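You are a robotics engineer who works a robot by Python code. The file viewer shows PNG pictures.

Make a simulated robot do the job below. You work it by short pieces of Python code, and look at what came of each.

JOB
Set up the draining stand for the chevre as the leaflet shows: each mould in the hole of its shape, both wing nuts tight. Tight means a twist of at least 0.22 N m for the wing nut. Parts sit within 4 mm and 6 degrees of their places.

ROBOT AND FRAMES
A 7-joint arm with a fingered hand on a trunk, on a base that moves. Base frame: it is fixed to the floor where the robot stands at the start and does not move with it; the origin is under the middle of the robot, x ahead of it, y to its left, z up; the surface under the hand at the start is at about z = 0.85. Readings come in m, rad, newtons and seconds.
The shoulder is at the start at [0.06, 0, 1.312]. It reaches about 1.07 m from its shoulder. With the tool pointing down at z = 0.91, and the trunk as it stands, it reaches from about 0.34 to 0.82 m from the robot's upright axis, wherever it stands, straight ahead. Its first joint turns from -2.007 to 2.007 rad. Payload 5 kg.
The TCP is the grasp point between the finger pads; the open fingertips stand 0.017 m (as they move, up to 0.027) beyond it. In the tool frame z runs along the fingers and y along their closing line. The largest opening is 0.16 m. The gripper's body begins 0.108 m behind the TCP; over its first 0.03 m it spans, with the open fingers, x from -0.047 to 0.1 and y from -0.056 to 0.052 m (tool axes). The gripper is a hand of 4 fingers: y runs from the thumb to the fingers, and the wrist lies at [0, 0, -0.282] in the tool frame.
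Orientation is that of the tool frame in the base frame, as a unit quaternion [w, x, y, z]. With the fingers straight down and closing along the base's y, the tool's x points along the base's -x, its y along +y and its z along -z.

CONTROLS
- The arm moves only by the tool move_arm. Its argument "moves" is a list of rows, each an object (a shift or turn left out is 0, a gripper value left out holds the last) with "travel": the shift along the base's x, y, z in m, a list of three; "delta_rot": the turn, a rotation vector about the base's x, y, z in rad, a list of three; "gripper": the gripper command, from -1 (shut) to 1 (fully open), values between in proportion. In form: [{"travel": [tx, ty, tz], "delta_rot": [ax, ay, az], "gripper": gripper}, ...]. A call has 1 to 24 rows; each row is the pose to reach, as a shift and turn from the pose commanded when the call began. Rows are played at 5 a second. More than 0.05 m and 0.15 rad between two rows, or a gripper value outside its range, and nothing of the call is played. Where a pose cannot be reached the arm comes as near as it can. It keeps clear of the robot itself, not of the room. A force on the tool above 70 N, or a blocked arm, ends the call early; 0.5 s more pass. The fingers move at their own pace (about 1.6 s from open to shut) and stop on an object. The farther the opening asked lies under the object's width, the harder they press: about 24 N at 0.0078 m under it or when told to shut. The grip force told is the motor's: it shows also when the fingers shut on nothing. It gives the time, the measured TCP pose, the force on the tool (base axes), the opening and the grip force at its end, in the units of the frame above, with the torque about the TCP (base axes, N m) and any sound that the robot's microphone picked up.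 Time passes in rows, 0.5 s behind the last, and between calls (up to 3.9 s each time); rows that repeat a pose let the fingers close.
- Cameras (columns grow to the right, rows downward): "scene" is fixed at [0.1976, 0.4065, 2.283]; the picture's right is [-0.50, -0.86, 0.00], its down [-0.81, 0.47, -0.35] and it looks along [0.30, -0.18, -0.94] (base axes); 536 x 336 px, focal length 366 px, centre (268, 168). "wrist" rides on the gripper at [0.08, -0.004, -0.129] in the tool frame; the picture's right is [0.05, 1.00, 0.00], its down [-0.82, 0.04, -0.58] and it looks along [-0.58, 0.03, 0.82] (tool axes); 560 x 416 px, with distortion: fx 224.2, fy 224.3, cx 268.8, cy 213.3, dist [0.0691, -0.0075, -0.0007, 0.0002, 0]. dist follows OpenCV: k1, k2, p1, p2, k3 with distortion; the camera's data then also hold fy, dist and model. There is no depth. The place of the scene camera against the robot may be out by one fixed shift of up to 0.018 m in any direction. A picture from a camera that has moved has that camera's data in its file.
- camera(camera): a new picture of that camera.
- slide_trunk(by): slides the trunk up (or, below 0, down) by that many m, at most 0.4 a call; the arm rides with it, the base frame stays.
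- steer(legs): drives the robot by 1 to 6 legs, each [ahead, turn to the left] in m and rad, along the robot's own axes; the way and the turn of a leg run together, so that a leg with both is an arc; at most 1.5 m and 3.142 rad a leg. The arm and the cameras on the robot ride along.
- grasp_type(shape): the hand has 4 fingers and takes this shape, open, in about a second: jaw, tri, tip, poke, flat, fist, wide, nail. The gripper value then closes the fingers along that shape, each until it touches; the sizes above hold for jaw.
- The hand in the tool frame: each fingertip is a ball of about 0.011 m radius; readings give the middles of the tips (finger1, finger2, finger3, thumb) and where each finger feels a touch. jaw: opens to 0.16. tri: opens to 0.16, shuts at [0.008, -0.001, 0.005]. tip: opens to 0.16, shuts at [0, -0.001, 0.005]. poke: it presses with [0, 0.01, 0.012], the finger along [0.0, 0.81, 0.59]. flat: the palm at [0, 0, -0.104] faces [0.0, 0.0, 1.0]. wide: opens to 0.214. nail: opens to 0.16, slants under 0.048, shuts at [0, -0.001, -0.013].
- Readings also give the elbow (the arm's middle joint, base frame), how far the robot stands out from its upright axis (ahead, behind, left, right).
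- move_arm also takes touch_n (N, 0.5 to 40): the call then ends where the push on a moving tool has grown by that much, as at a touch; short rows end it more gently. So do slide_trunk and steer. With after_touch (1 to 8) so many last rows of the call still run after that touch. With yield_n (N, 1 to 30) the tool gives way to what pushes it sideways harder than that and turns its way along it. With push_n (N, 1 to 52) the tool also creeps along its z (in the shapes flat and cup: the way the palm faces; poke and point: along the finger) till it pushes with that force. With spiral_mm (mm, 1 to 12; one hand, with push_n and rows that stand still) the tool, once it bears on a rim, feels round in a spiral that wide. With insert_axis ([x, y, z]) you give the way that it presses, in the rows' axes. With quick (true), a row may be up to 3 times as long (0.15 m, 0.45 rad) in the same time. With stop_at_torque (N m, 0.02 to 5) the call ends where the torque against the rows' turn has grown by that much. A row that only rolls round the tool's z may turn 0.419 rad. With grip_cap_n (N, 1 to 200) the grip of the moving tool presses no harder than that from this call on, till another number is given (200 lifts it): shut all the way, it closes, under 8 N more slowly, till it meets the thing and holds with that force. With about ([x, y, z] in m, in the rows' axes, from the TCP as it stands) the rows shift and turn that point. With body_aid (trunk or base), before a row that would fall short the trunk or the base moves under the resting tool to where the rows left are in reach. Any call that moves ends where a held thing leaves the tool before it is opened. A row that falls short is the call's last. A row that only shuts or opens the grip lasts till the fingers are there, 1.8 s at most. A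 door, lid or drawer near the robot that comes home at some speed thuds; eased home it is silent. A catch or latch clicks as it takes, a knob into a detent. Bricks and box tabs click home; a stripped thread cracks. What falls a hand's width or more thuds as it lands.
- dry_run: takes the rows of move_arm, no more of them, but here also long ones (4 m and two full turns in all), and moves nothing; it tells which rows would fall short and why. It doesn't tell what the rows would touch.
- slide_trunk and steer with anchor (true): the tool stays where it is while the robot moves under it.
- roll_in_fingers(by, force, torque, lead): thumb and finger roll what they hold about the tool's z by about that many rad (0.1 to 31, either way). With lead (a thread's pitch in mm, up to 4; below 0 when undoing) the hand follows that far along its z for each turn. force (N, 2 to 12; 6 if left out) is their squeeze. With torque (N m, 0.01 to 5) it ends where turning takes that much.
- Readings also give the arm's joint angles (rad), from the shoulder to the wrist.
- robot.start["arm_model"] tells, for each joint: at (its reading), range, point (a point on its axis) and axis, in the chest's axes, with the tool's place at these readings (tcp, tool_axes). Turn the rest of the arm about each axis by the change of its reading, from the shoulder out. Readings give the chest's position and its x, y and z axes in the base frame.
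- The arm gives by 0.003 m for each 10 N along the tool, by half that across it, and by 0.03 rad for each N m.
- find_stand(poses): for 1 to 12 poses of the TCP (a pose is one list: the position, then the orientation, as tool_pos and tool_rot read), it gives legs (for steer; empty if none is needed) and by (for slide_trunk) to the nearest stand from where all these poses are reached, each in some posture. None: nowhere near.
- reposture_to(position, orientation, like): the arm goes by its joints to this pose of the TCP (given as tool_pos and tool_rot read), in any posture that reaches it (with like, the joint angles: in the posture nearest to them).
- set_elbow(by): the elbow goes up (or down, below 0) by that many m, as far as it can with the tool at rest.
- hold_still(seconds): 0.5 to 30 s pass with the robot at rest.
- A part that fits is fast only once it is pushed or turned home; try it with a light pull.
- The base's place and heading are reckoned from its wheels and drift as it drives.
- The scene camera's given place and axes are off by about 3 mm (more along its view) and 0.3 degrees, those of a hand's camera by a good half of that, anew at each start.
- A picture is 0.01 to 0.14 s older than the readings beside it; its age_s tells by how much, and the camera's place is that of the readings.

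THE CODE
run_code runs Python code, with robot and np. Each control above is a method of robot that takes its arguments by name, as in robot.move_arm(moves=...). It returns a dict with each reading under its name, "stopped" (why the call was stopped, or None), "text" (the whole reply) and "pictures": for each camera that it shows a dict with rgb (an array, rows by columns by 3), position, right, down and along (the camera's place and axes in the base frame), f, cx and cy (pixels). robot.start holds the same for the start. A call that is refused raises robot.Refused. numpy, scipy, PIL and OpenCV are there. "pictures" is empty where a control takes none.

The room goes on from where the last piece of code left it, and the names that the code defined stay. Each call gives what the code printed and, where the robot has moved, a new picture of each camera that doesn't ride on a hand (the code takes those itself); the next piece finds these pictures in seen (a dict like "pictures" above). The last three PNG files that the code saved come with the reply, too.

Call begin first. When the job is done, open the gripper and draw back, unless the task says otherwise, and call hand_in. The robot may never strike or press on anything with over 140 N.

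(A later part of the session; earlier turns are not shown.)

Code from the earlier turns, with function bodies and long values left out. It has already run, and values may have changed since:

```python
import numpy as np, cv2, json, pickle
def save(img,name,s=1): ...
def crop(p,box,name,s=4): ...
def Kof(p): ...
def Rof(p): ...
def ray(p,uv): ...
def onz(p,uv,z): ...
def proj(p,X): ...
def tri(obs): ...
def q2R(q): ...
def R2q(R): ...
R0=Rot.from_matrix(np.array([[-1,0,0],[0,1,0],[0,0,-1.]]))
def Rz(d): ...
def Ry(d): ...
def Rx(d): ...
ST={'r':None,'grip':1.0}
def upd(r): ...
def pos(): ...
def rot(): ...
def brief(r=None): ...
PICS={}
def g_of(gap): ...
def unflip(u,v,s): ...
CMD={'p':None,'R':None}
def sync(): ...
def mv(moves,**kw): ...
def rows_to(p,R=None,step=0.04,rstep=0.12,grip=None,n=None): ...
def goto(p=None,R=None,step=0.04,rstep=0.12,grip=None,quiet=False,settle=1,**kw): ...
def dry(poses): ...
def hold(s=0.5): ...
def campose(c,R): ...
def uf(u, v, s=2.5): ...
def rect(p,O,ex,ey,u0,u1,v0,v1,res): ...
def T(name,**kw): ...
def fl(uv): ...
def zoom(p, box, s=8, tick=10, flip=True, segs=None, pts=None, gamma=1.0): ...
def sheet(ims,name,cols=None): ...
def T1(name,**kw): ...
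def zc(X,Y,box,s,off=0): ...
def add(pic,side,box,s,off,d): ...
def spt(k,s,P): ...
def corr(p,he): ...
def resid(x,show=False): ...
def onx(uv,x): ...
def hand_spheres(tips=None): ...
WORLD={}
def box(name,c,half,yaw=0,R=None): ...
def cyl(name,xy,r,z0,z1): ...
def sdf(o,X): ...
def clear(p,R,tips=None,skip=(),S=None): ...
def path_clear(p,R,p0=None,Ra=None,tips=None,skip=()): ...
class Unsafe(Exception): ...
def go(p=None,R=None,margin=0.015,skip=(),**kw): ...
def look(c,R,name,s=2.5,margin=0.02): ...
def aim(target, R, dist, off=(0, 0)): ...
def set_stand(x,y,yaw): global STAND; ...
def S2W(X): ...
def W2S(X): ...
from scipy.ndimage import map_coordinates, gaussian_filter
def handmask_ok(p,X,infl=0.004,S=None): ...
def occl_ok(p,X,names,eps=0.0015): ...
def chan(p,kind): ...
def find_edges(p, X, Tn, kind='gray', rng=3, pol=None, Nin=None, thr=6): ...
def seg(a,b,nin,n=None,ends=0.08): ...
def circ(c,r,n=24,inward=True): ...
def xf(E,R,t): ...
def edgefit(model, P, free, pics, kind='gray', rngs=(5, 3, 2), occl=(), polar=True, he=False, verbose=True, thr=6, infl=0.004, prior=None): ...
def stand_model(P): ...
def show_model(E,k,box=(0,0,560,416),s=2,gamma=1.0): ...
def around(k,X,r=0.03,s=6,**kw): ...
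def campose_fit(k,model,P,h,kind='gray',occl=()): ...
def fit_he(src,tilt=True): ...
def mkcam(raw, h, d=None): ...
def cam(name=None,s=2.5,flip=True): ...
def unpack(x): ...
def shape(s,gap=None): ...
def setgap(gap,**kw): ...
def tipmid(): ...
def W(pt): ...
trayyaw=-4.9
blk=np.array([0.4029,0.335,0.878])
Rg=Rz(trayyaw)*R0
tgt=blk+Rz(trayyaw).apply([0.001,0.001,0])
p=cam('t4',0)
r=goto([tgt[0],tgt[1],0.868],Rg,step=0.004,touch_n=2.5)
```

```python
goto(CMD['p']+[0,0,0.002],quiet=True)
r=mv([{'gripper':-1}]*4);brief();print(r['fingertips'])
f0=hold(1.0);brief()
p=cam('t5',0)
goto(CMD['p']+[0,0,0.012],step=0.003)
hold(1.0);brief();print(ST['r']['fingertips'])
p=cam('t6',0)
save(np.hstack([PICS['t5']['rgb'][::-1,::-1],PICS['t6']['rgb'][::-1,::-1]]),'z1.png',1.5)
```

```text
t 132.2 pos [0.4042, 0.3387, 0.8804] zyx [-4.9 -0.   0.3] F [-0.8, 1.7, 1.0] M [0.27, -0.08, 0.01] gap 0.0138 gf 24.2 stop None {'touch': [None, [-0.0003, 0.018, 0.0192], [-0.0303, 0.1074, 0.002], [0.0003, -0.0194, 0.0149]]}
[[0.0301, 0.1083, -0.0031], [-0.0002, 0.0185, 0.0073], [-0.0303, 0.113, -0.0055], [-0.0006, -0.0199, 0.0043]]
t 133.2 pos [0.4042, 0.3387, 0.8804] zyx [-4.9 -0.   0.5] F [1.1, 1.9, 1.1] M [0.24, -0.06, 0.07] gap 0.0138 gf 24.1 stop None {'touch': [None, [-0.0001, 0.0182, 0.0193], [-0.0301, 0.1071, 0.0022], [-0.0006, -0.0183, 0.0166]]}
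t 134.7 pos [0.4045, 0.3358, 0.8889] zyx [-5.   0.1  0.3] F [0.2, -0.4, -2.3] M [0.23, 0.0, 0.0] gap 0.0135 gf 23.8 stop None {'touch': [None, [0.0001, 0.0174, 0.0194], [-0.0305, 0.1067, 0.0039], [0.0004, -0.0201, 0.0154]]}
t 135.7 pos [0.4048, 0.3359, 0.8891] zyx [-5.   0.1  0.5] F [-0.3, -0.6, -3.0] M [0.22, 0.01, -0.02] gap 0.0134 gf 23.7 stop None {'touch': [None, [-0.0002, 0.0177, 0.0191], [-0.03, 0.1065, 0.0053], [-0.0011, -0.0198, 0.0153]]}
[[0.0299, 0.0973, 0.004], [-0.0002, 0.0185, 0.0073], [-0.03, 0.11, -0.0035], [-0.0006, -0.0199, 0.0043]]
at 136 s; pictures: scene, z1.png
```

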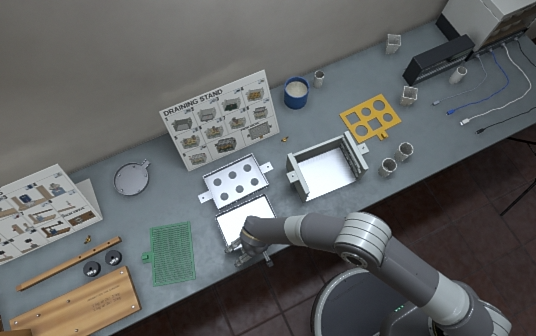

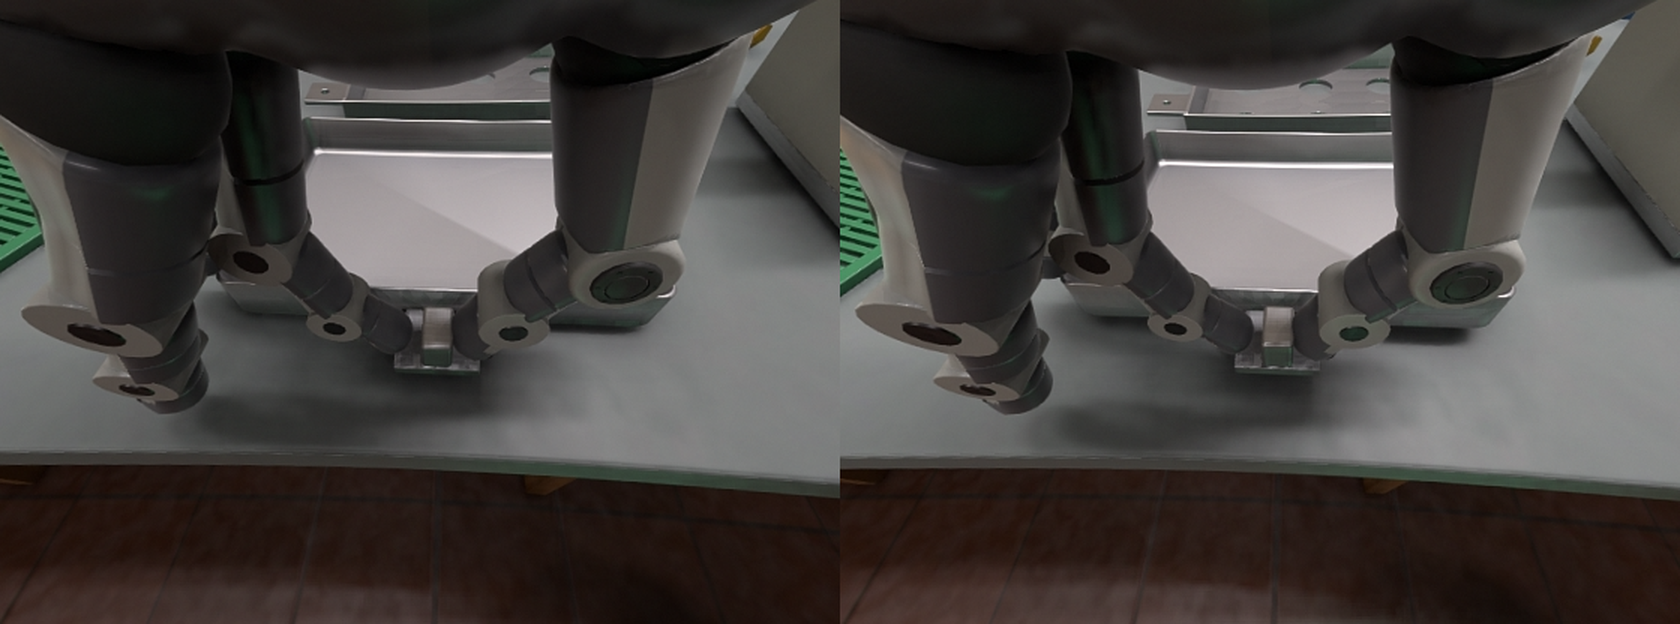

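```python
hold(2.0);brief();print(ST['r']['fingertips'])
d=Rz(trayyaw).apply([-0.032,0,0])
goto(CMD['p']+d+[0,0,-0.004],step=0.004);print(ST['r']['fingertips'])
goto([CMD['p'][0],CMD['p'][1],0.879],step=0.002);print(ST['r']['fingertips'])
p=cam('t7',0)
setgap(0.035);hold(0.5);brief();print(ST['r']['fingertips'])
goto(CMD['p']+[0,0,0.07],step=0.015)
p=cam('t8',0)
save(np.hstack([PICS['t7']['rgb'][::-1,::-1],PICS['t8']['rgb'][::-1,::-1]]),'z1.png',1.5)
```

```text
t 137.7 pos [0.4048, 0.3359, 0.889] zyx [-5.   0.1  0.5] F [-0.1, -0.3, -2.2] M [0.19, -0.01, -0.02] gap 0.0134 gf 23.7 stop None {'touch': [None, [-0.0001, 0.0172, 0.0189], [-0.03, 0.106, 0.0051], [0.0, -0.0198, 0.016]]}
[[0.0299, 0.0973, 0.004], [-0.0002, 0.0185, 0.0073], [-0.03, 0.11, -0.0035], [-0.0006, -0.0199, 0.0043]]
t 139.9 pos [0.3731, 0.3365, 0.886] zyx [-4.9 -0.1 -0. ] F [0.1, -0.8, -0.2] M [0.34, -0.2, -0.11] gap 0.0133 gf 24.1 stop None {'touch': [None, [0.0014, 0.0177, 0.0186], [-0.03, 0.1064, 0.0053], [-0.0032, -0.02, 0.0161]]}
[[0.0293, 0.0941, 0.0037], [-0.0002, 0.0185, 0.0073], [-0.0298, 0.1088, -0.0028], [-0.0006, -0.0199, 0.0043]]
t 140.9 pos [0.3729, 0.3391, 0.8818] zyx [-5.  -0.3  0.7] F [-0.6, -1.3, 3.9] M [0.77, -0.32, -0.1] gap 0.0129 gf 23.8 stop None {'touch': [None, [0.0038, 0.0172, 0.0186], [-0.0296, 0.1065, 0.0044], [-0.004, -0.0202, 0.0157]]}
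[[0.0293, 0.0941, 0.0037], [-0.0002, 0.0185, 0.0073], [-0.0302, 0.1106, -0.0026], [-0.0006, -0.0199, 0.0043]]
t 143.6 pos [0.3736, 0.3386, 0.8814] zyx [-5.4 -0.5  1.1] F [0.7, -0.3, 0.1] M [-0.01, 0.0, 0.02] gap 0.036 gf 0.1 stop None {}
[[0.0297, 0.1245, -0.0147], [-0.0001, 0.0276, 0.0068], [-0.0296, 0.1227, -0.014], [-0.0003, -0.0315, 0.0044]]
t 145.0 pos [0.3726, 0.3389, 0.949] zyx [-5.   0.1  0. ] F [-0.2, -0.2, -0.7] M [0.01, -0.01, 0.0] gap 0.0364 gf 0.0 stop None {}
at 145 s; pictures: scene, z1.png
```

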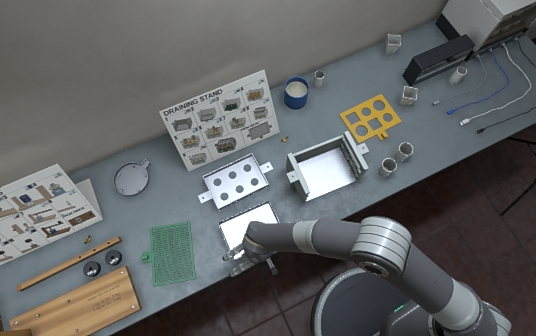

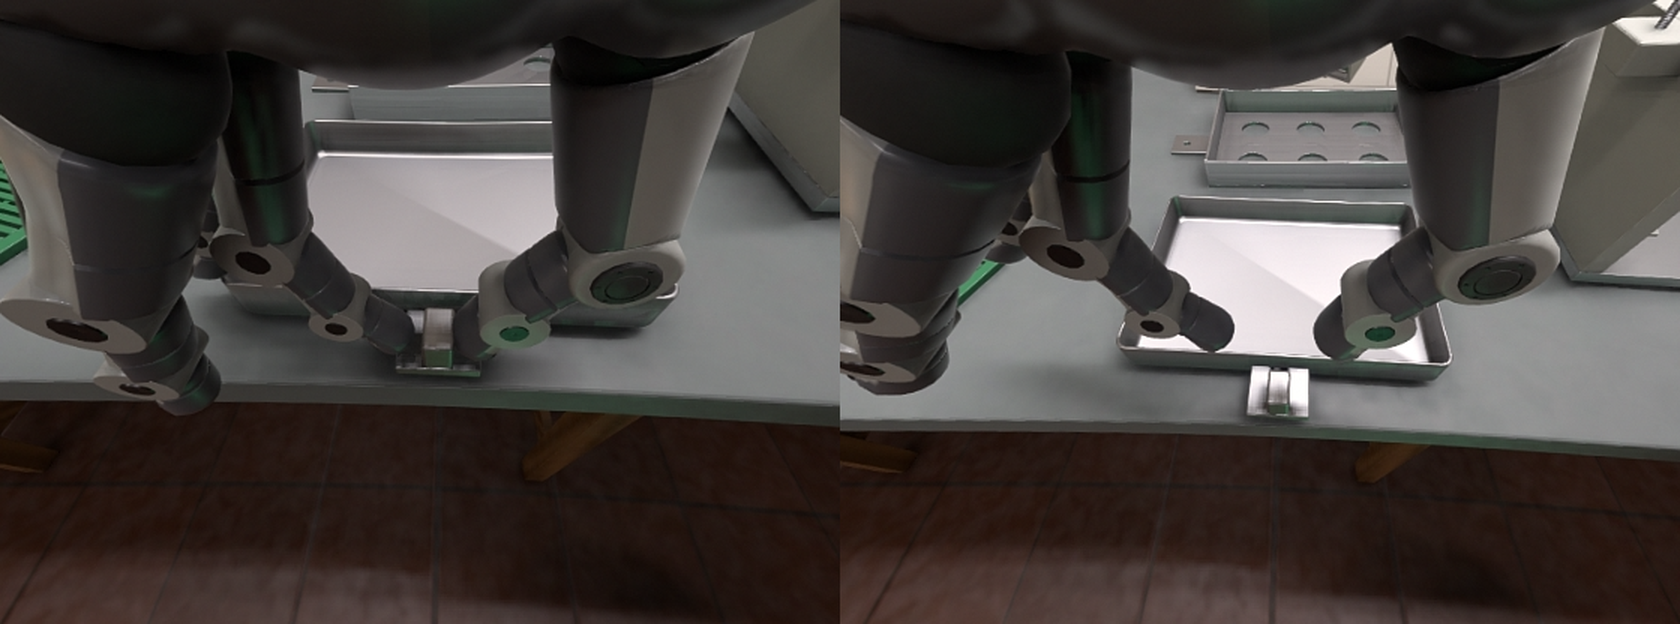

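```python
go(CMD['p']+[0.03,0,0.05],quiet=True)
shape('wide');mv([{'gripper':1}]*2)
box('tray',[0.469,0.329,0.865],[0.076,0.109,0.012],trayyaw)
R=Rz(-8)*Ry(15)*R0
look(aim([0.46,0.33,0.87],R,0.26,(0,-0.06)),R,'t9',0)
R=Rz(-95)*R0
go([0.452,0.331,1.0],R);hold();cam('t10',0)
print(ST['r']['joint angles'],ST['r']['fingertips'])
lib8=r'''
_fe=find_edges
def find_edges(p,X,Tn,kind='gray',rng=3,pol=None,Nin=None,thr=6):
    if kind!='ridge': return _fe(p,X,Tn,kind,rng,pol,Nin,thr)
    uv=proj(p,X);t=proj(p,X+Tn*0.001)-uv;t/=np.linalg.norm(t,axis=1,keepdims=True)+1e-9
    n=np.c_[-t[:,1],t[:,0]];ss=np.arange(-rng-1.5,rng+1.51,0.25);g=chan(p,'gray');prof=0
    for a in(-2,-1,0,1,2):
        Q=uv[:,None,:]+n[:,None,:]*ss[None,:,None]+t[:,None,:]*a
        prof=prof+map_coordinates(g,[Q[...,1],Q[...,0]],order=3,mode='nearest')/5
    d=prof[:,6:-6]-np.maximum(prof[:,:-12],prof[:,12:]);sm=ss[6:-6]
    d2=np.where(d>thr*0.5,prof[:,6:-6]-0.5*(prof[:,:-12]+prof[:,12:]),0)
    i=(d2*np.exp(-(sm/(rng*1.5))**2)).argmax(1);ar=np.arange(len(X));H_,W_=g.shape
    ok=(d[ar,i]>thr*0.5)&(uv[:,0]>4)&(uv[:,0]<W_-5)&(uv[:,1]>4)&(uv[:,1]<H_-5)
    return uv+n*sm[i][:,None],n,ok
def poseR(P): return Rz(P['yaw'])*Ry(P.get('pitch',0))*Rx(P.get('roll',0))
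def rect_edges(d,w,z,n=16,ends=0.08,x0=0):
    return np.vstack([seg([x0-d/2,-w/2,z],[x0-d/2,w/2,z],[1,0,0],n,ends),seg([x0+d/2,-w/2,z],[x0+d/2,w/2,z],[-1,0,0],n,ends),seg([x0-d/2,-w/2,z],[x0+d/2,-w/2,z],[0,1,0],n,ends),seg([x0-d/2,w/2,z],[x0+d/2,w/2,z],[0,-1,0],n,ends)])
def rim_model(P): return xf(rect_edges(P['d'],P['w'],0,24),poseR(P),[P['x'],P['y'],P['z']])
'''
open('/workdir/lib8.py','w').write(lib8);exec(lib8)
TP=edgefit(rim_model,dict(x=.501,y=.326,z=.877,yaw=-4.9,d=.152,w=.216),['x','y','z','yaw','d','w'],['t1','t2','t3'],kind='ridge')
print(Rz(-TP['yaw']).apply(blk-[TP['x'],TP['y'],TP['z']]))
TP2=edgefit(rim_model,dict(TP,x=.469,y=.329),['x','y','z','yaw'],['t9','t10'],kind='ridge',rngs=(8,4,2))
sheet([show_model(rim_model(TP2),k,s=2,box=(80,80,500,400)) for k in('t9','t10')],'z1.png')
```

```text
t 153.0 pos [0.4511, 0.3297, 1.0014] zyx [-94.9   0.   -0. ] F [1.1, -0.3, -0.1] M [-0.03, 0.03, -0.01] gap 0.2133 gf 0.0 stop None {}
[-0.628, 0.904, -0.131, 1.421, -0.119, 0.967, 0.279] [[0.03, 0.1185, -0.0119], [-0.0004, 0.1183, -0.0114], [-0.0299, 0.1192, -0.0121], [0.0002, -0.1193, -0.016]]
{'x': 0.5031, 'y': 0.3267, 'z': 0.8773, 'yaw': -4.984, 'd': 0.1567, 'w': 0.2184} 
   [('t1', 89, 0.18), ('t2', 86, 0.59), ('t3', 70, 0.2)]
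[-0.1005 -0.0005  0.0007]
{'x': 0.4702, 'y': 0.3262, 'z': 0.8774, 'yaw': -5.5988} 
   [('t9', 91, 0.22), ('t10', 82, 0.23)]
at 153 s; pictures: scene, z1.png
```

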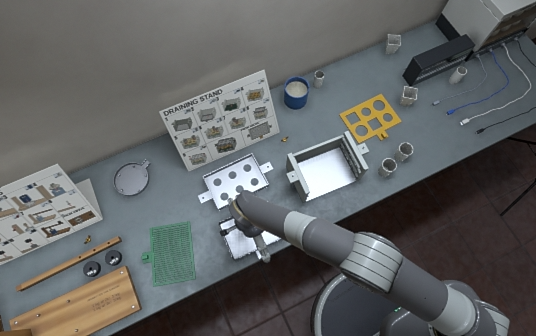

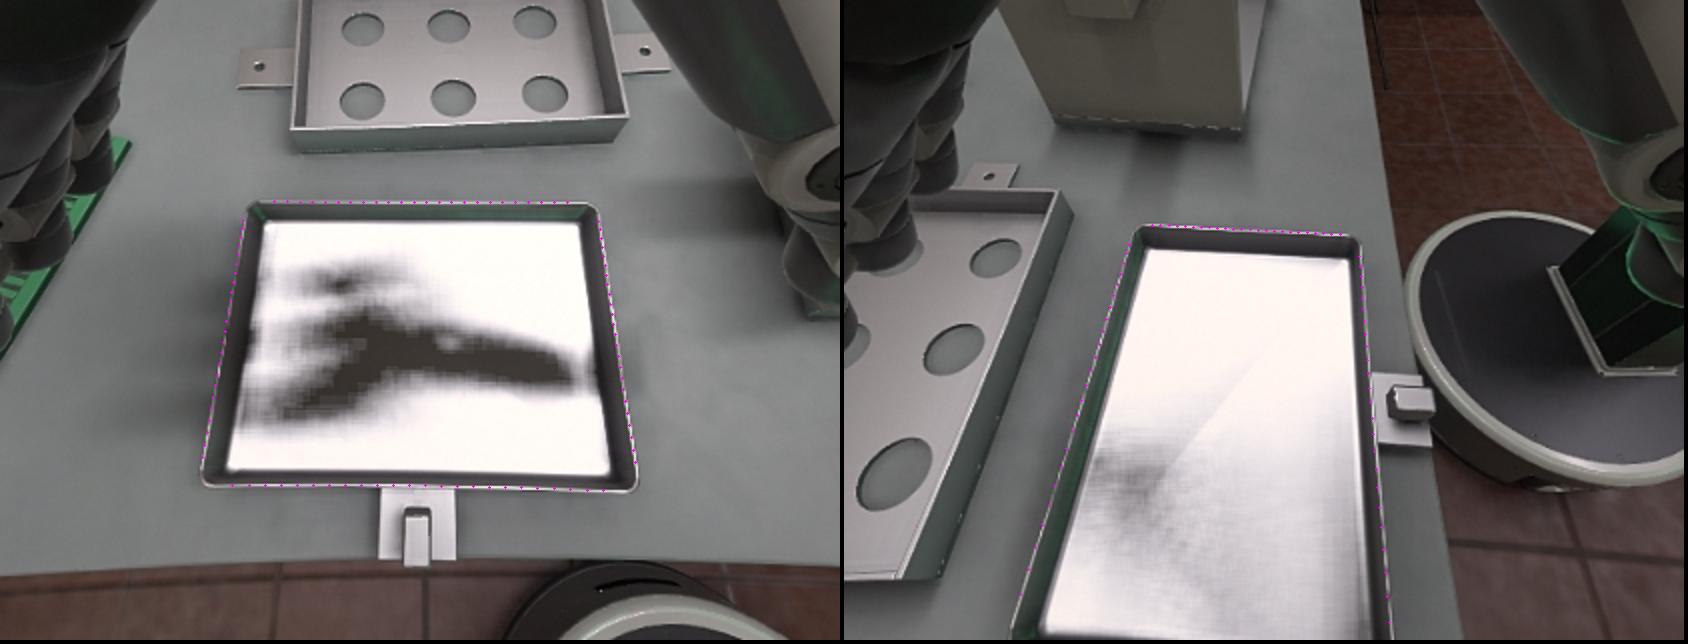

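```python
def gw(gap): return float(np.clip(gap/0.214*2-1,-1,1))
for g in(0.185,0.191,0.203):
    r=mv([{'gripper':gw(g)}]*3);print(g,r['finger_gap'],r['fingertips'])
trayR=Rz(TP2['yaw']);trayC=np.array([TP2['x'],TP2['y'],0])
box('tray',[TP2['x'],TP2['y'],0.865],[0.079,0.11,0.012],TP2['yaw'])
Rg=Rz(TP2['yaw']-90)*R0
g=trayC+trayR.apply([-0.0165,-0.0005,0])
go([g[0],g[1],0.895],Rg,margin=0.004,step=0.02);hold()
p=cam('t11',0)
t=ST['r']['fingertips']
sheet([zoom(p,(0,80,560,416),3,tick=0,pts=[W(x) for x in t]+[trayC+trayR.apply([-0.112,-0.0005,0.878])])],'z1.png')
```

```text
0.185 0.1863 [[0.0295, 0.103, -0.0008], [-0.0003, 0.1012, -0.0002], [-0.0299, 0.1032, -0.0007], [-0.0005, -0.1059, -0.0028]]
0.191 0.1884 [[0.0297, 0.106, -0.0033], [0.001, 0.1058, -0.0029], [-0.0303, 0.1057, -0.0024], [0.0, -0.1081, -0.006]]
0.203 0.2026 [[0.0291, 0.1119, -0.0078], [-0.0001, 0.1112, -0.0074], [-0.0303, 0.1127, -0.0076], [0.0008, -0.1143, -0.0098]]
t 158.9 pos [0.455, 0.3249, 0.8974] zyx [-95.4  -0.    0.2] F [0.0, 0.3, -0.4] M [-0.02, 0.01, 0.03] gap 0.2026 gf 0.0 stop None {}
at 159 s; pictures: scene, z1.png
```

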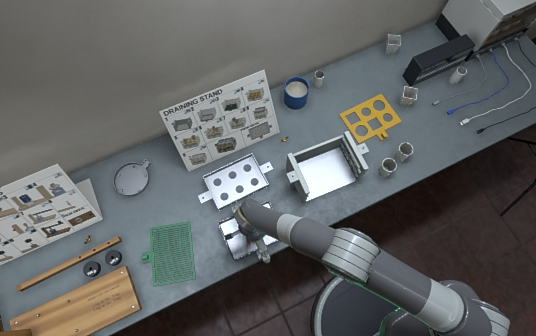

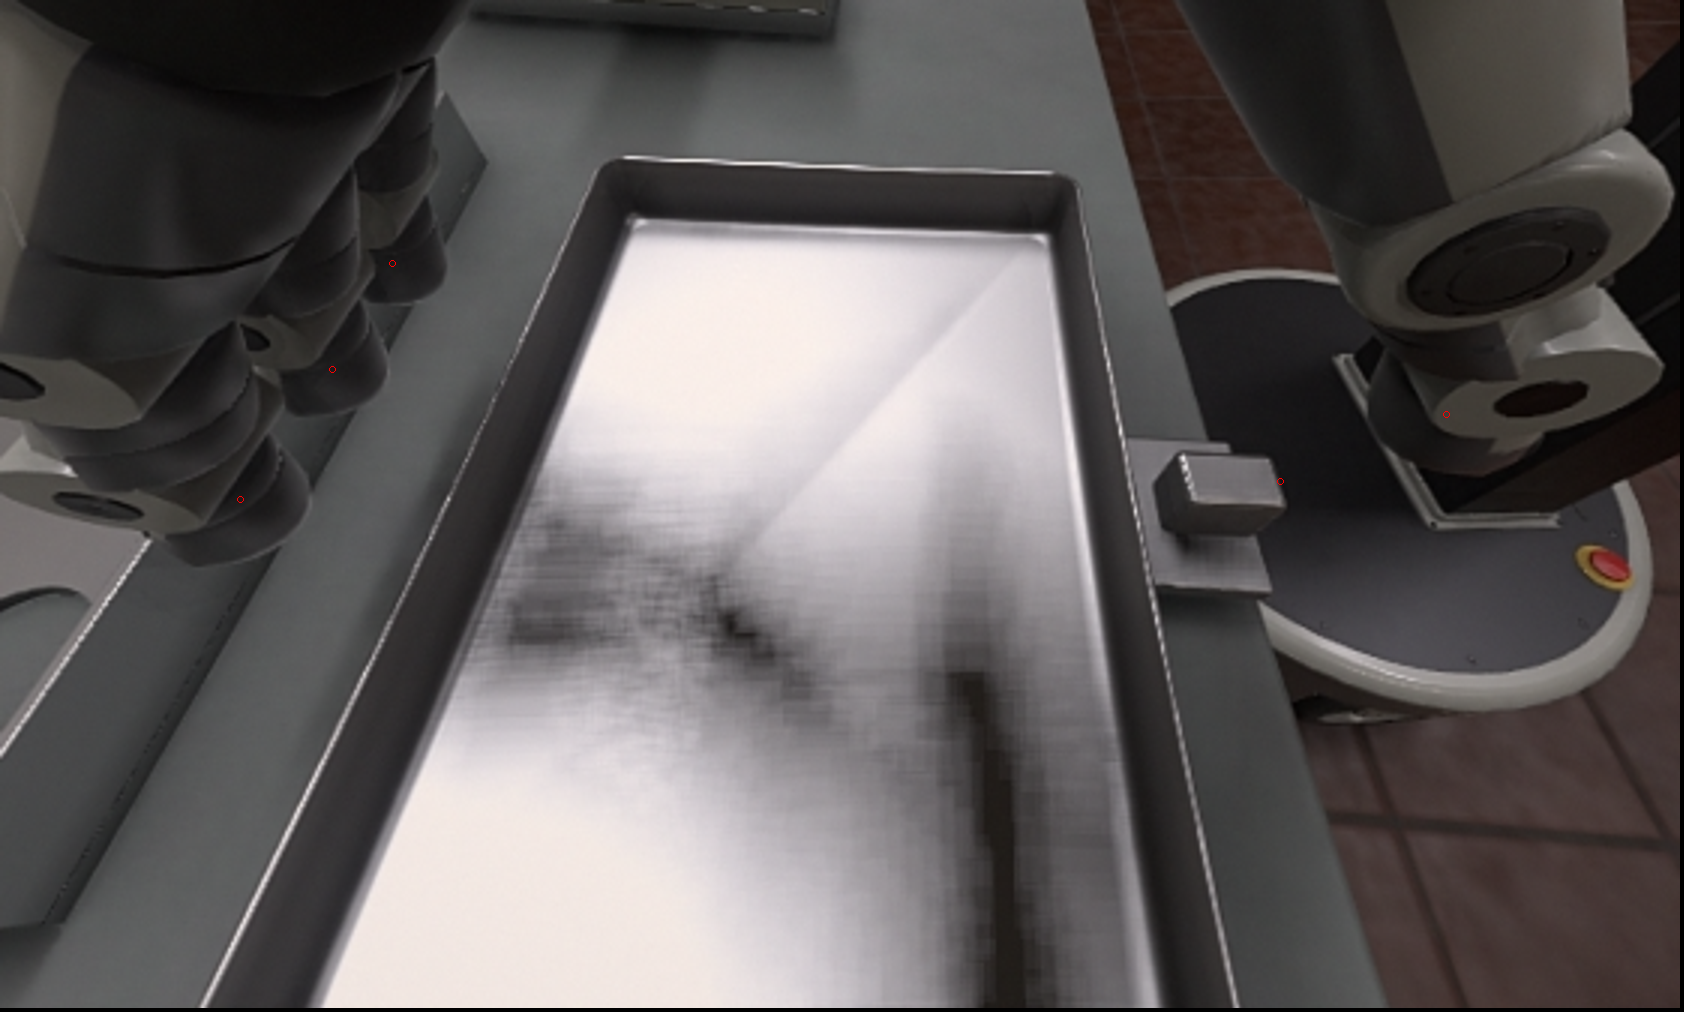

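```python
def trim(p,R,n=2,tol=0.0007):
    for i in range(n):
        hold(0.5)
        e=np.array(p)-pos();er=(R*rot().inv())
        if np.abs(e).max()<tol and er.magnitude()<0.004: break
        mv([{'travel':(e*0.8).tolist(),'delta_rot':(er.as_rotvec()*0.7).tolist()}]*2)
    CMD['p']=np.array(p,float);CMD['R']=R
    return np.array(p)-pos()
print(trim([g[0],g[1],0.895],Rg))
r=goto([g[0],g[1],0.852],Rg,step=0.004,touch_n=2.5)
```

```text
[-0.0007 -0.0006  0.0005]
t 164.3 pos [0.4542, 0.3298, 0.8527] zyx [-95.9   0.3  -0.2] F [-0.7, -0.2, 0.3] M [0.0, -0.01, -0.02] gap 0.203 gf 0.1 stop stopped in row 12: the force on the tool changed by as much as was asked; the commanded pose now lies on the row's line, as far along as the tool got {}
at 164 s; pictures: scene
```

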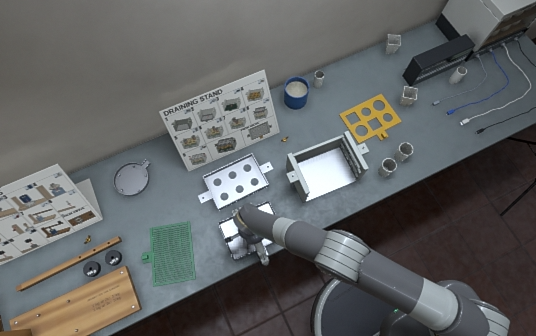

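```python
for i in range(3):
    r=mv([{'travel':[0,0,-0.001]}]*4);brief();print(r['fingertips'])
    if r['force'][2]>3: break
```

```text
t 165.6 pos [0.4544, 0.3299, 0.8522] zyx [-95.9   0.3  -0.2] F [1.0, 0.6, 2.1] M [0.03, -0.03, 0.02] gap 0.2032 gf 0.1 stop None {'touch': [[0.0306, 0.0955, -0.026], [0.0007, 0.0961, -0.0256], [-0.0295, 0.0955, -0.0262], [-0.001, -0.0944, -0.0265]]}
[[0.0299, 0.113, -0.0086], [0.0001, 0.1134, -0.0086], [-0.0309, 0.1121, -0.0097], [0.0003, -0.1144, -0.0107]]
t 166.9 pos [0.4549, 0.3304, 0.8511] zyx [-95.8   0.1  -0.2] F [0.5, 0.3, 3.6] M [-0.01, -0.14, 0.0] gap 0.2028 gf 0.0 stop None {'touch': [[0.0296, 0.0955, -0.0267], [-0.0004, 0.0968, -0.0259], [-0.0299, 0.0954, -0.0261], [0.0002, -0.094, -0.028]]}
[[0.0305, 0.1117, -0.0083], [0.0003, 0.1111, -0.0076], [-0.0303, 0.1134, -0.0088], [-0.0002, -0.1144, -0.011]]
at 167 s; pictures: scene
```

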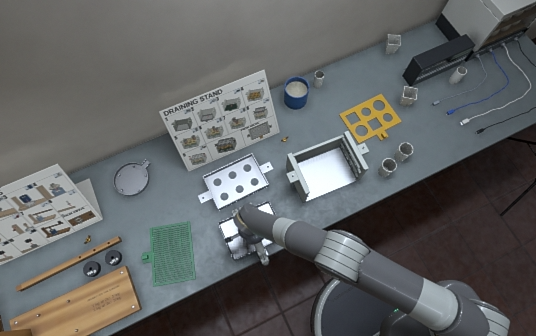

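```python
sync()
goto([g[0],g[1],0.8655],Rg,step=0.004,quiet=True);print(trim([g[0],g[1],0.8655],Rg))
r=mv([{'gripper':-1}]*4);brief();print(r['fingertips'])
hold(1);p=cam('t12',0)
goto(CMD['p']+[0,0,0.015],step=0.003)
hold(1.5);brief();print(ST['r']['fingertips'])
p=cam('t13',0)
save(np.hstack([PICS['t12']['rgb'][::-1,::-1],PICS['t13']['rgb'][::-1,::-1]]),'z1.png',1.5)
```

```text
[-0.0011  0.0005  0.0005]
t 172.2 pos [0.4541, 0.3264, 0.8666] zyx [-95.4  -0.1   0.1] F [-0.5, 0.5, 3.1] M [0.01, -0.02, -0.02] gap 0.1945 gf 24.0 stop None {'touch': [[0.0307, 0.0959, -0.0123], [-0.0006, 0.0959, -0.0124], [-0.0304, 0.0957, -0.0121], [-0.0001, -0.0935, -0.0133]]}
[[0.0291, 0.1054, -0.0042], [0.0003, 0.1057, -0.0031], [-0.0292, 0.1065, -0.004], [-0.0005, -0.1065, -0.005]]
t 174.7 pos [0.4544, 0.3269, 0.8794] zyx [-95.4   0.   -0. ] F [-0.3, -0.1, -4.0] M [-0.01, 0.02, -0.03] gap 0.1944 gf 24.4 stop None {'touch': [[0.0297, 0.0967, -0.0108], [0.0002, 0.0959, -0.0109], [-0.0295, 0.0951, -0.0109], [-0.0001, -0.0937, -0.0134]]}
t 176.2 pos [0.4534, 0.326, 0.8806] zyx [-95.4   0.   -0. ] F [-0.3, 0.3, -4.1] M [0.01, 0.03, 0.04] gap 0.194 gf 24.4 stop None {'touch': [[0.0302, 0.0963, -0.01], [-0.0002, 0.0947, -0.0108], [-0.0301, 0.0945, -0.0109], [-0.0002, -0.0947, -0.0137]]}
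[[0.0291, 0.1054, -0.0042], [0.0003, 0.1057, -0.0031], [-0.0292, 0.1065, -0.004], [-0.0005, -0.1065, -0.005]]
at 176 s; pictures: scene, z1.png
```

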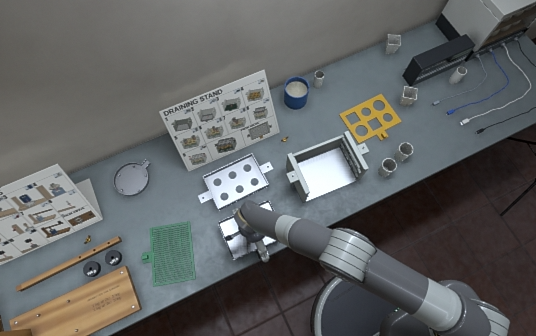

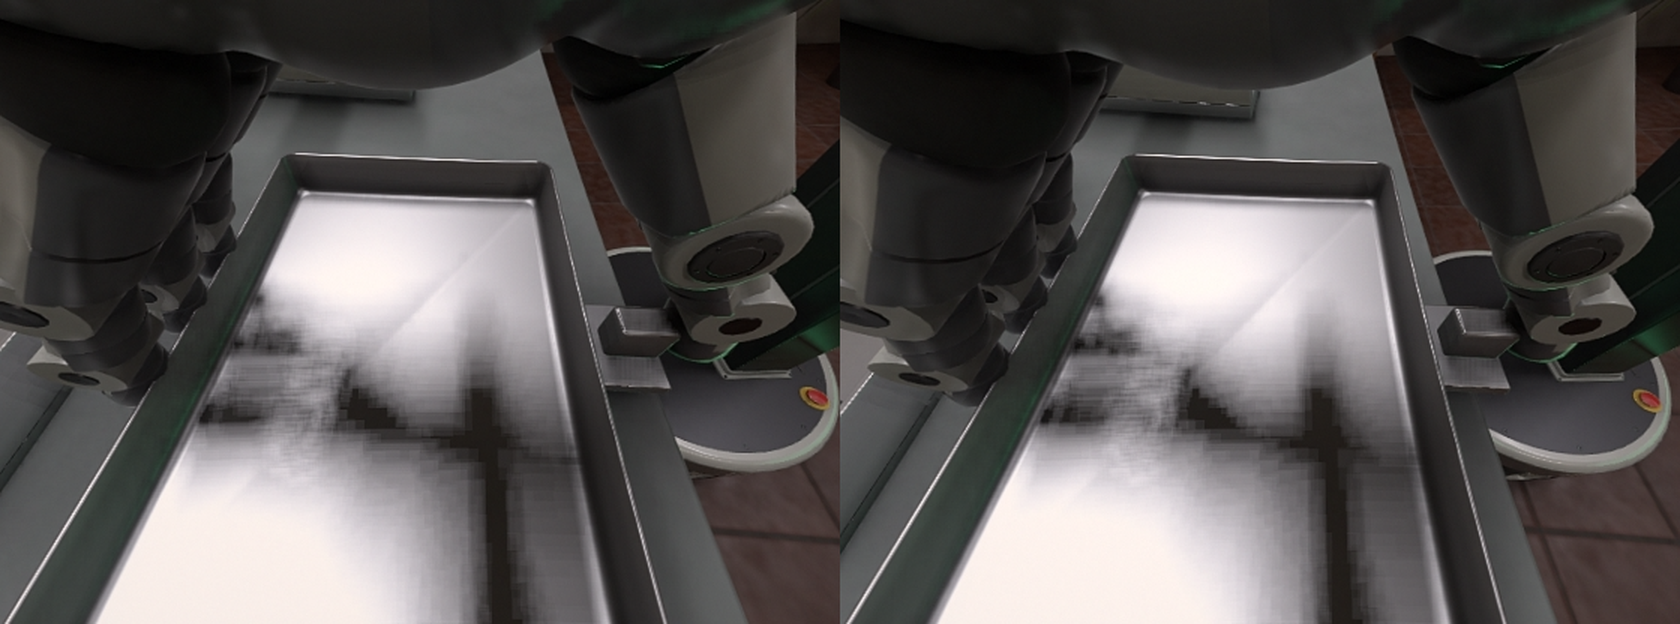

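```python
def inhand(P,k):
    p=PICS[k];Ri=p['tool_R'].inv()
    return Ri.apply(np.array([P['x'],P['y'],P['z']])-p['tool_pos']),Ri*poseR(P)
def tool_for(c,Robj,held):
    t,Rh=held;R=Robj*Rh.inv();return np.array(c)-R.apply(t),R
def obj_from_tool(held,k=None):
    tp,tR=(pos(),rot()) if k is None else (PICS[k]['tool_pos'],PICS[k]['tool_R'])
    c=tp+tR.apply(held[0]);e=(tR*held[1]).as_euler('ZYX',degrees=True)
    return dict(x=c[0],y=c[1],z=c[2],yaw=e[0],pitch=e[1],roll=e[2])
Th=edgefit(rim_model,dict(TP2,z=0.891,pitch=0,roll=0),['x','y','z','yaw','pitch','roll'],['t13'],kind='ridge',rngs=(5,3,2),infl=0.0)
held=inhand(Th,'t13');print(held[0],held[1].as_euler('ZYX',degrees=True))
del WORLD['tray']
Rst=Rz(STAND[2])
pA,RA=tool_for(S2W([-0.205,0.30,0.897]),Rst,held)
pB,RB=tool_for(S2W([-0.205,0.0,0.897]),Rst,held)
print(pA,pB,(RA*R0.inv()).as_euler('zyx',degrees=True))
print(path_clear(pA,RA),path_clear(pB,RB,pA,RA))
dry([(pA,RA),(pB,RB)])
```

```text
{'x': 0.4702, 'y': 0.3261, 'z': 0.8924, 'yaw': -5.6562, 'pitch': 0.0281, 'roll': -0.0879} 
   [('t13', 62, 0.02)]
[ 0.0016  0.0168 -0.0118] [ 90.3038  -0.0281 179.9121]
[0.3507 0.2824 0.8852] [ 0.3105 -0.0149  0.8852] [-97.3962  -0.0396   0.0833]
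(0.0209, 'table', np.float64(0.07)) (0.0192, 'standL', np.float64(0.49))
every row is in reach
fingertips at the last pose, as now bent (base frame): [[0.419, 0.001, 0.889], [0.415, -0.029, 0.889], [0.411, -0.059, 0.889], [0.205, -0.001, 0.89]]
at 176 s; pictures: scene
```

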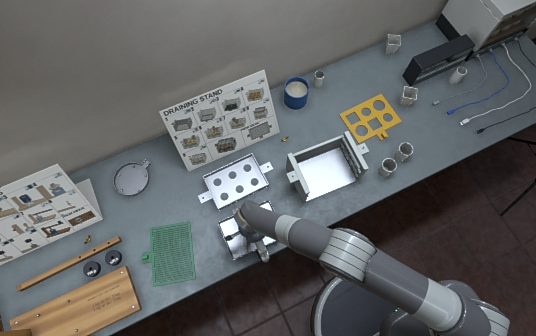

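```python
go(pA,RA,step=0.015,quiet=True,settle=0);brief()
go(pB,RB,step=0.02)
pC,RC=tool_for(S2W([-0.172,0.0,0.897]),Rst,held)
go(pC,RC,step=0.01,margin=0.005)
trim(pC,RC);brief()
p=cam('t14',2.5)
Th=edgefit(rim_model,dict(Th,**obj_from_tool(held)),['x','y','z','yaw','pitch','roll'],['t14'],kind='ridge',rngs=(5,3,2),infl=0.0)
held=inhand(Th,'t14');print(held[0],held[1].as_euler('ZYX',degrees=True))
print(W2S([Th['x'],Th['y'],Th['z']]),Th['yaw']-STAND[2])
```

```text
t 178.3 pos [0.3525, 0.2818, 0.8841] zyx [-97.5  -0.2   0.3] F [0.2, -0.4, -2.7] M [0.01, 0.07, -0.03] gap 0.1935 gf 23.8 stop None {'touch': [[0.0305, 0.0944, -0.011], [0.0001, 0.0952, -0.0111], [-0.0295, 0.0948, -0.0106], [0.0, -0.0952, -0.0134]]}
t 182.0 pos [0.3116, -0.0164, 0.8859] zyx [-97.4  -0.    0.2] F [-1.0, 0.3, -4.2] M [-0.04, 0.04, 0.02] gap 0.1939 gf 24.3 stop None {'touch': [[0.0293, 0.095, -0.0106], [0.0002, 0.0953, -0.0109], [-0.0304, 0.0945, -0.0113], [0.0001, -0.0949, -0.0128]]}
t 183.1 pos [0.3434, -0.021, 0.8848] zyx [-97.5   0.2   0.2] F [-0.1, 0.4, -3.6] M [-0.01, 0.07, 0.01] gap 0.1939 gf 24.3 stop None {'touch': [[0.03, 0.095, -0.0106], [-0.0004, 0.0951, -0.0112], [-0.03, 0.0947, -0.0113], [0.0002, -0.0946, -0.0129]]}
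t 185.2 pos [0.3441, -0.0187, 0.885] zyx [-97.5   0.2   0.2] F [-0.9, 0.1, -3.7] M [0.03, 0.03, 0.03] gap 0.1939 gf 24.1 stop None {'touch': [[0.0297, 0.0954, -0.0111], [0.0006, 0.0945, -0.0113], [-0.029, 0.0945, -0.0113], [-0.0008, -0.0951, -0.0132]]}
{'x': 0.3608, 'y': -0.0187, 'z': 0.8962, 'yaw': -7.8125, 'pitch': 0.1221, 'roll': 0.3419} 
   [('t14', 60, 0.02)]
[ 0.0022  0.0165 -0.0112] [  90.2707    0.051  -179.8083]
[-0.1714  0.0012  0.8962] -0.1124881637344659
at 185 s; pictures: scene, t14.png
```

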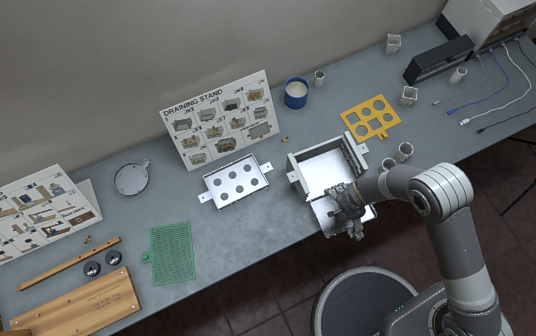

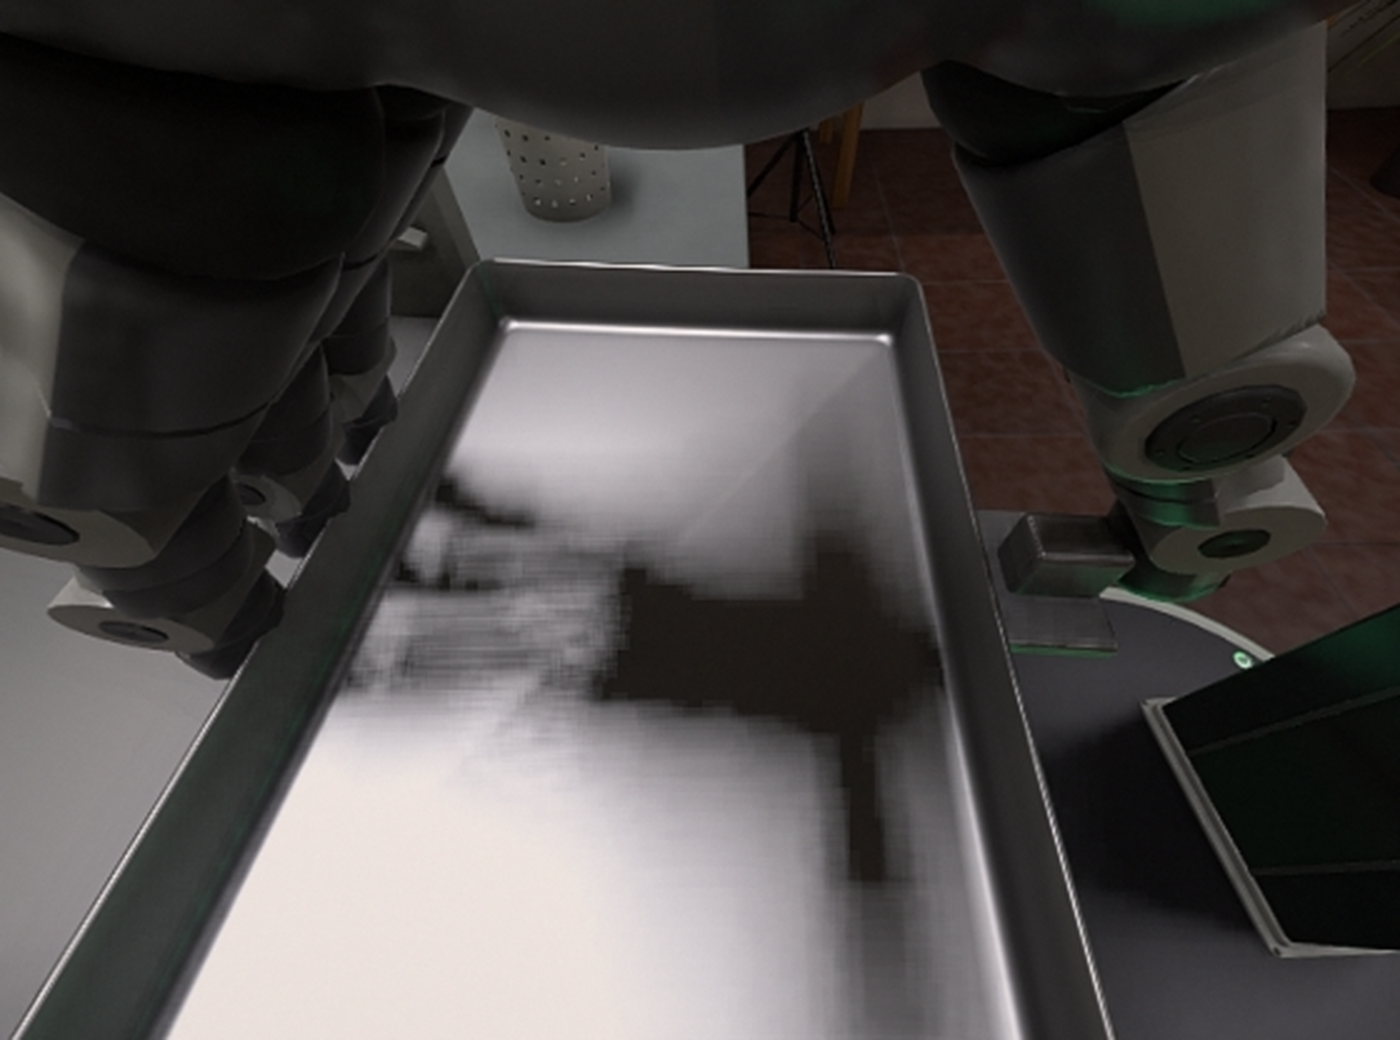

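```python
pD,RD=tool_for(S2W([-0.12,0.0,0.895]),Rst,held)
print(path_clear(pD,RD))
r=goto(pD,RD,step=0.005,touch_n=4)
if not r['stopped']:
    pD,RD=tool_for(S2W([-0.048,0.0,0.895]),Rst,held)
    print(path_clear(pD,RD),clear(pD,RD))
    r=goto(pD,RD,step=0.005,touch_n=4)
p=cam('t15',2)
```

```text
(0.012, 'standF', np.float64(1.0))
t 187.8 pos [0.3948, -0.0268, 0.8826] zyx [-97.4  -0.2  -0.2] F [0.5, -0.1, -3.8] M [-0.02, 0.05, 0.02] gap 0.1947 gf 23.6 stop None {'touch': [[0.0296, 0.0948, -0.0108], [-0.0005, 0.0958, -0.0119], [-0.0299, 0.0948, -0.0114], [-0.0005, -0.0955, -0.0127]]}
(0.012, 'standF', np.float64(1.0)) {'standL': 0.014358269524068105, 'standearL': 0.04147088853466159, 'studL': 0.05970203672797761, 'standrailL': 0.031004371816312135, 'standR': 0.06047916183669744, 'standearR': 0.07814525876810997, 'studR': 0.09338247070890054, 'standrailR': 0.05520440087708422, 'standB': 0.023759638670366696, 'standF': 0.011979507283647956, 'table': 0.023979507283647974, 'wall': 0.3923673015150657, 'leaflet': 0.20405449081569815, 'm_bigA': 0.17149057320125222, 'm_bigB': 0.2622382265752535, 'm_sqA': 0.4146107443427781, 'm_slimA': 0.34375454405232636, 'm_sqB': 0.6130934778764943, 'm_slimB': 0.684352087206563, 'blue': 0.25767870042693114, 'control': 0.5509290694440528, 'cave': 0.8498184302188738, 'lid': 0.18717907522131916}
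t 191.2 pos [0.4671, -0.0368, 0.8839] zyx [-97.4  -0.2  -0.2] F [0.1, 0.0, -3.7] M [-0.01, 0.03, 0.02] gap 0.1947 gf 23.7 stop None {'touch': [[0.0297, 0.0951, -0.0109], [0.0, 0.0949, -0.0112], [-0.0296, 0.0949, -0.0106], [-0.0001, -0.0947, -0.0135]]}
at 191 s; pictures: scene, t15.png
```

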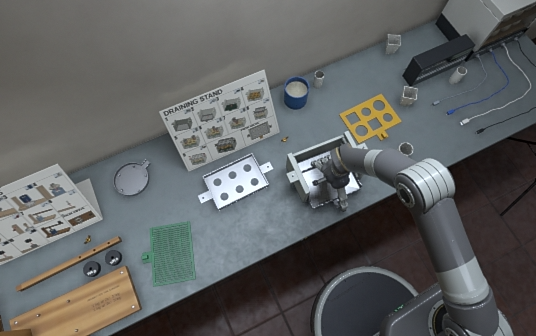

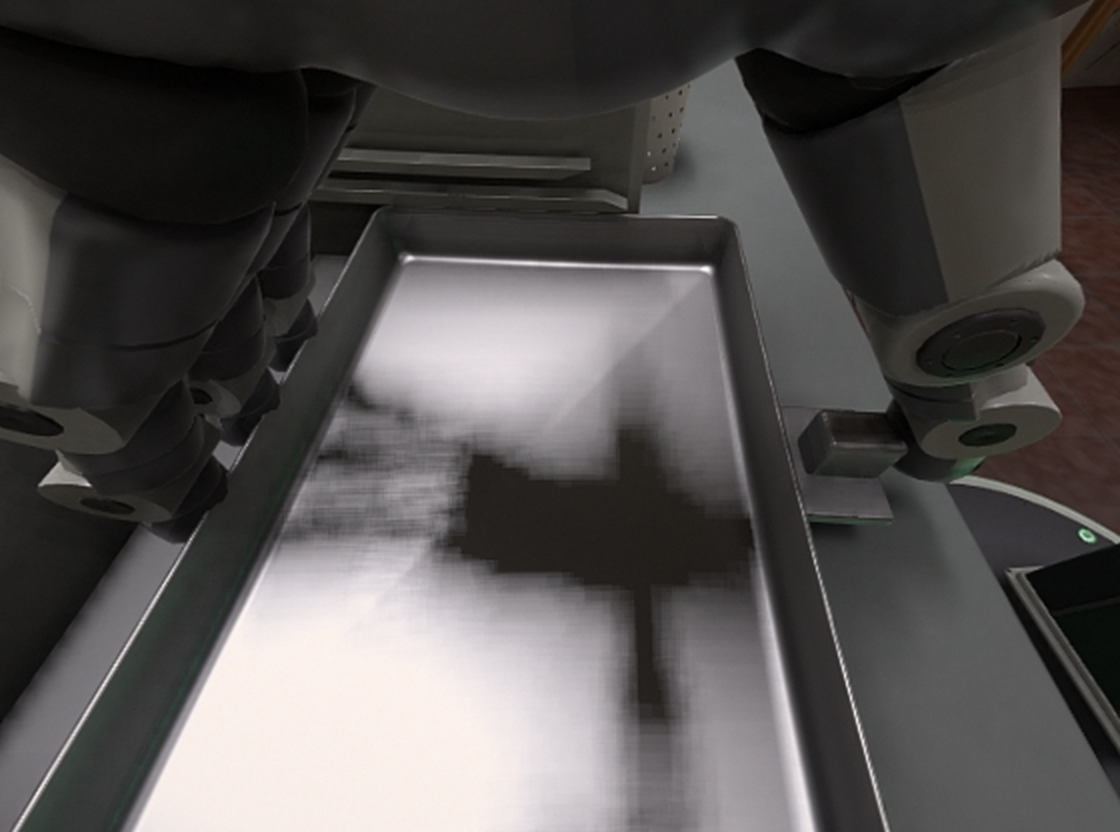

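```python
r=goto(CMD['p']+[0,0,-0.012],step=0.002,touch_n=4)
hold();brief()
r=mv([{'gripper':gw(0.204)}]*3);brief()
go(CMD['p']+[0,0,0.13],step=0.015,margin=0.005)
mv([{'gripper':1}]*2)
R=Rz(-8)*Ry(10)*R0
look(aim(S2W([0,0,0.97]),R,0.27,(0,-0.07)),R,'s1')
```

```text
t 192.3 pos [0.4667, -0.036, 0.8806] zyx [-97.4  -0.2  -0.2] F [0.1, 0.0, -2.1] M [0.01, 0.1, 0.01] gap 0.1948 gf 24.1 stop stopped in row 3: the force on the tool changed by as much as was asked; the commanded pose now lies on the row's line, as far along as the tool got {'touch': [[0.0307, 0.0947, -0.011], [-0.0003, 0.0949, -0.0109], [-0.0298, 0.0945, -0.0103], [0.0001, -0.0953, -0.0127]]}
   err [-0.0004 -0.0006 -0.0088] 0.004
t 192.8 pos [0.4668, -0.0358, 0.8806] zyx [-97.4   0.   -0.3] F [-0.2, -0.6, -3.5] M [0.09, 0.05, -0.03] gap 0.1948 gf 24.2 stop None {'touch': [[0.0299, 0.0948, -0.0115], [-0.0002, 0.0955, -0.0116], [-0.0304, 0.0948, -0.0117], [0.0004, -0.0955, -0.0131]]}
t 194.3 pos [0.4658, -0.0369, 0.8805] zyx [-97.4   0.   -0.3] F [0.5, -0.3, 0.4] M [0.02, 0.03, -0.02] gap 0.2027 gf 0.0 stop None {}
t 196.4 pos [0.466, -0.0344, 1.0106] zyx [-97.4  -0.1  -0.3] F [0.6, -0.2, 0.3] M [0.0, -0.02, 0.0] gap 0.2023 gf 0.0 stop None {}
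at 201 s; pictures: scene, s1.png
```

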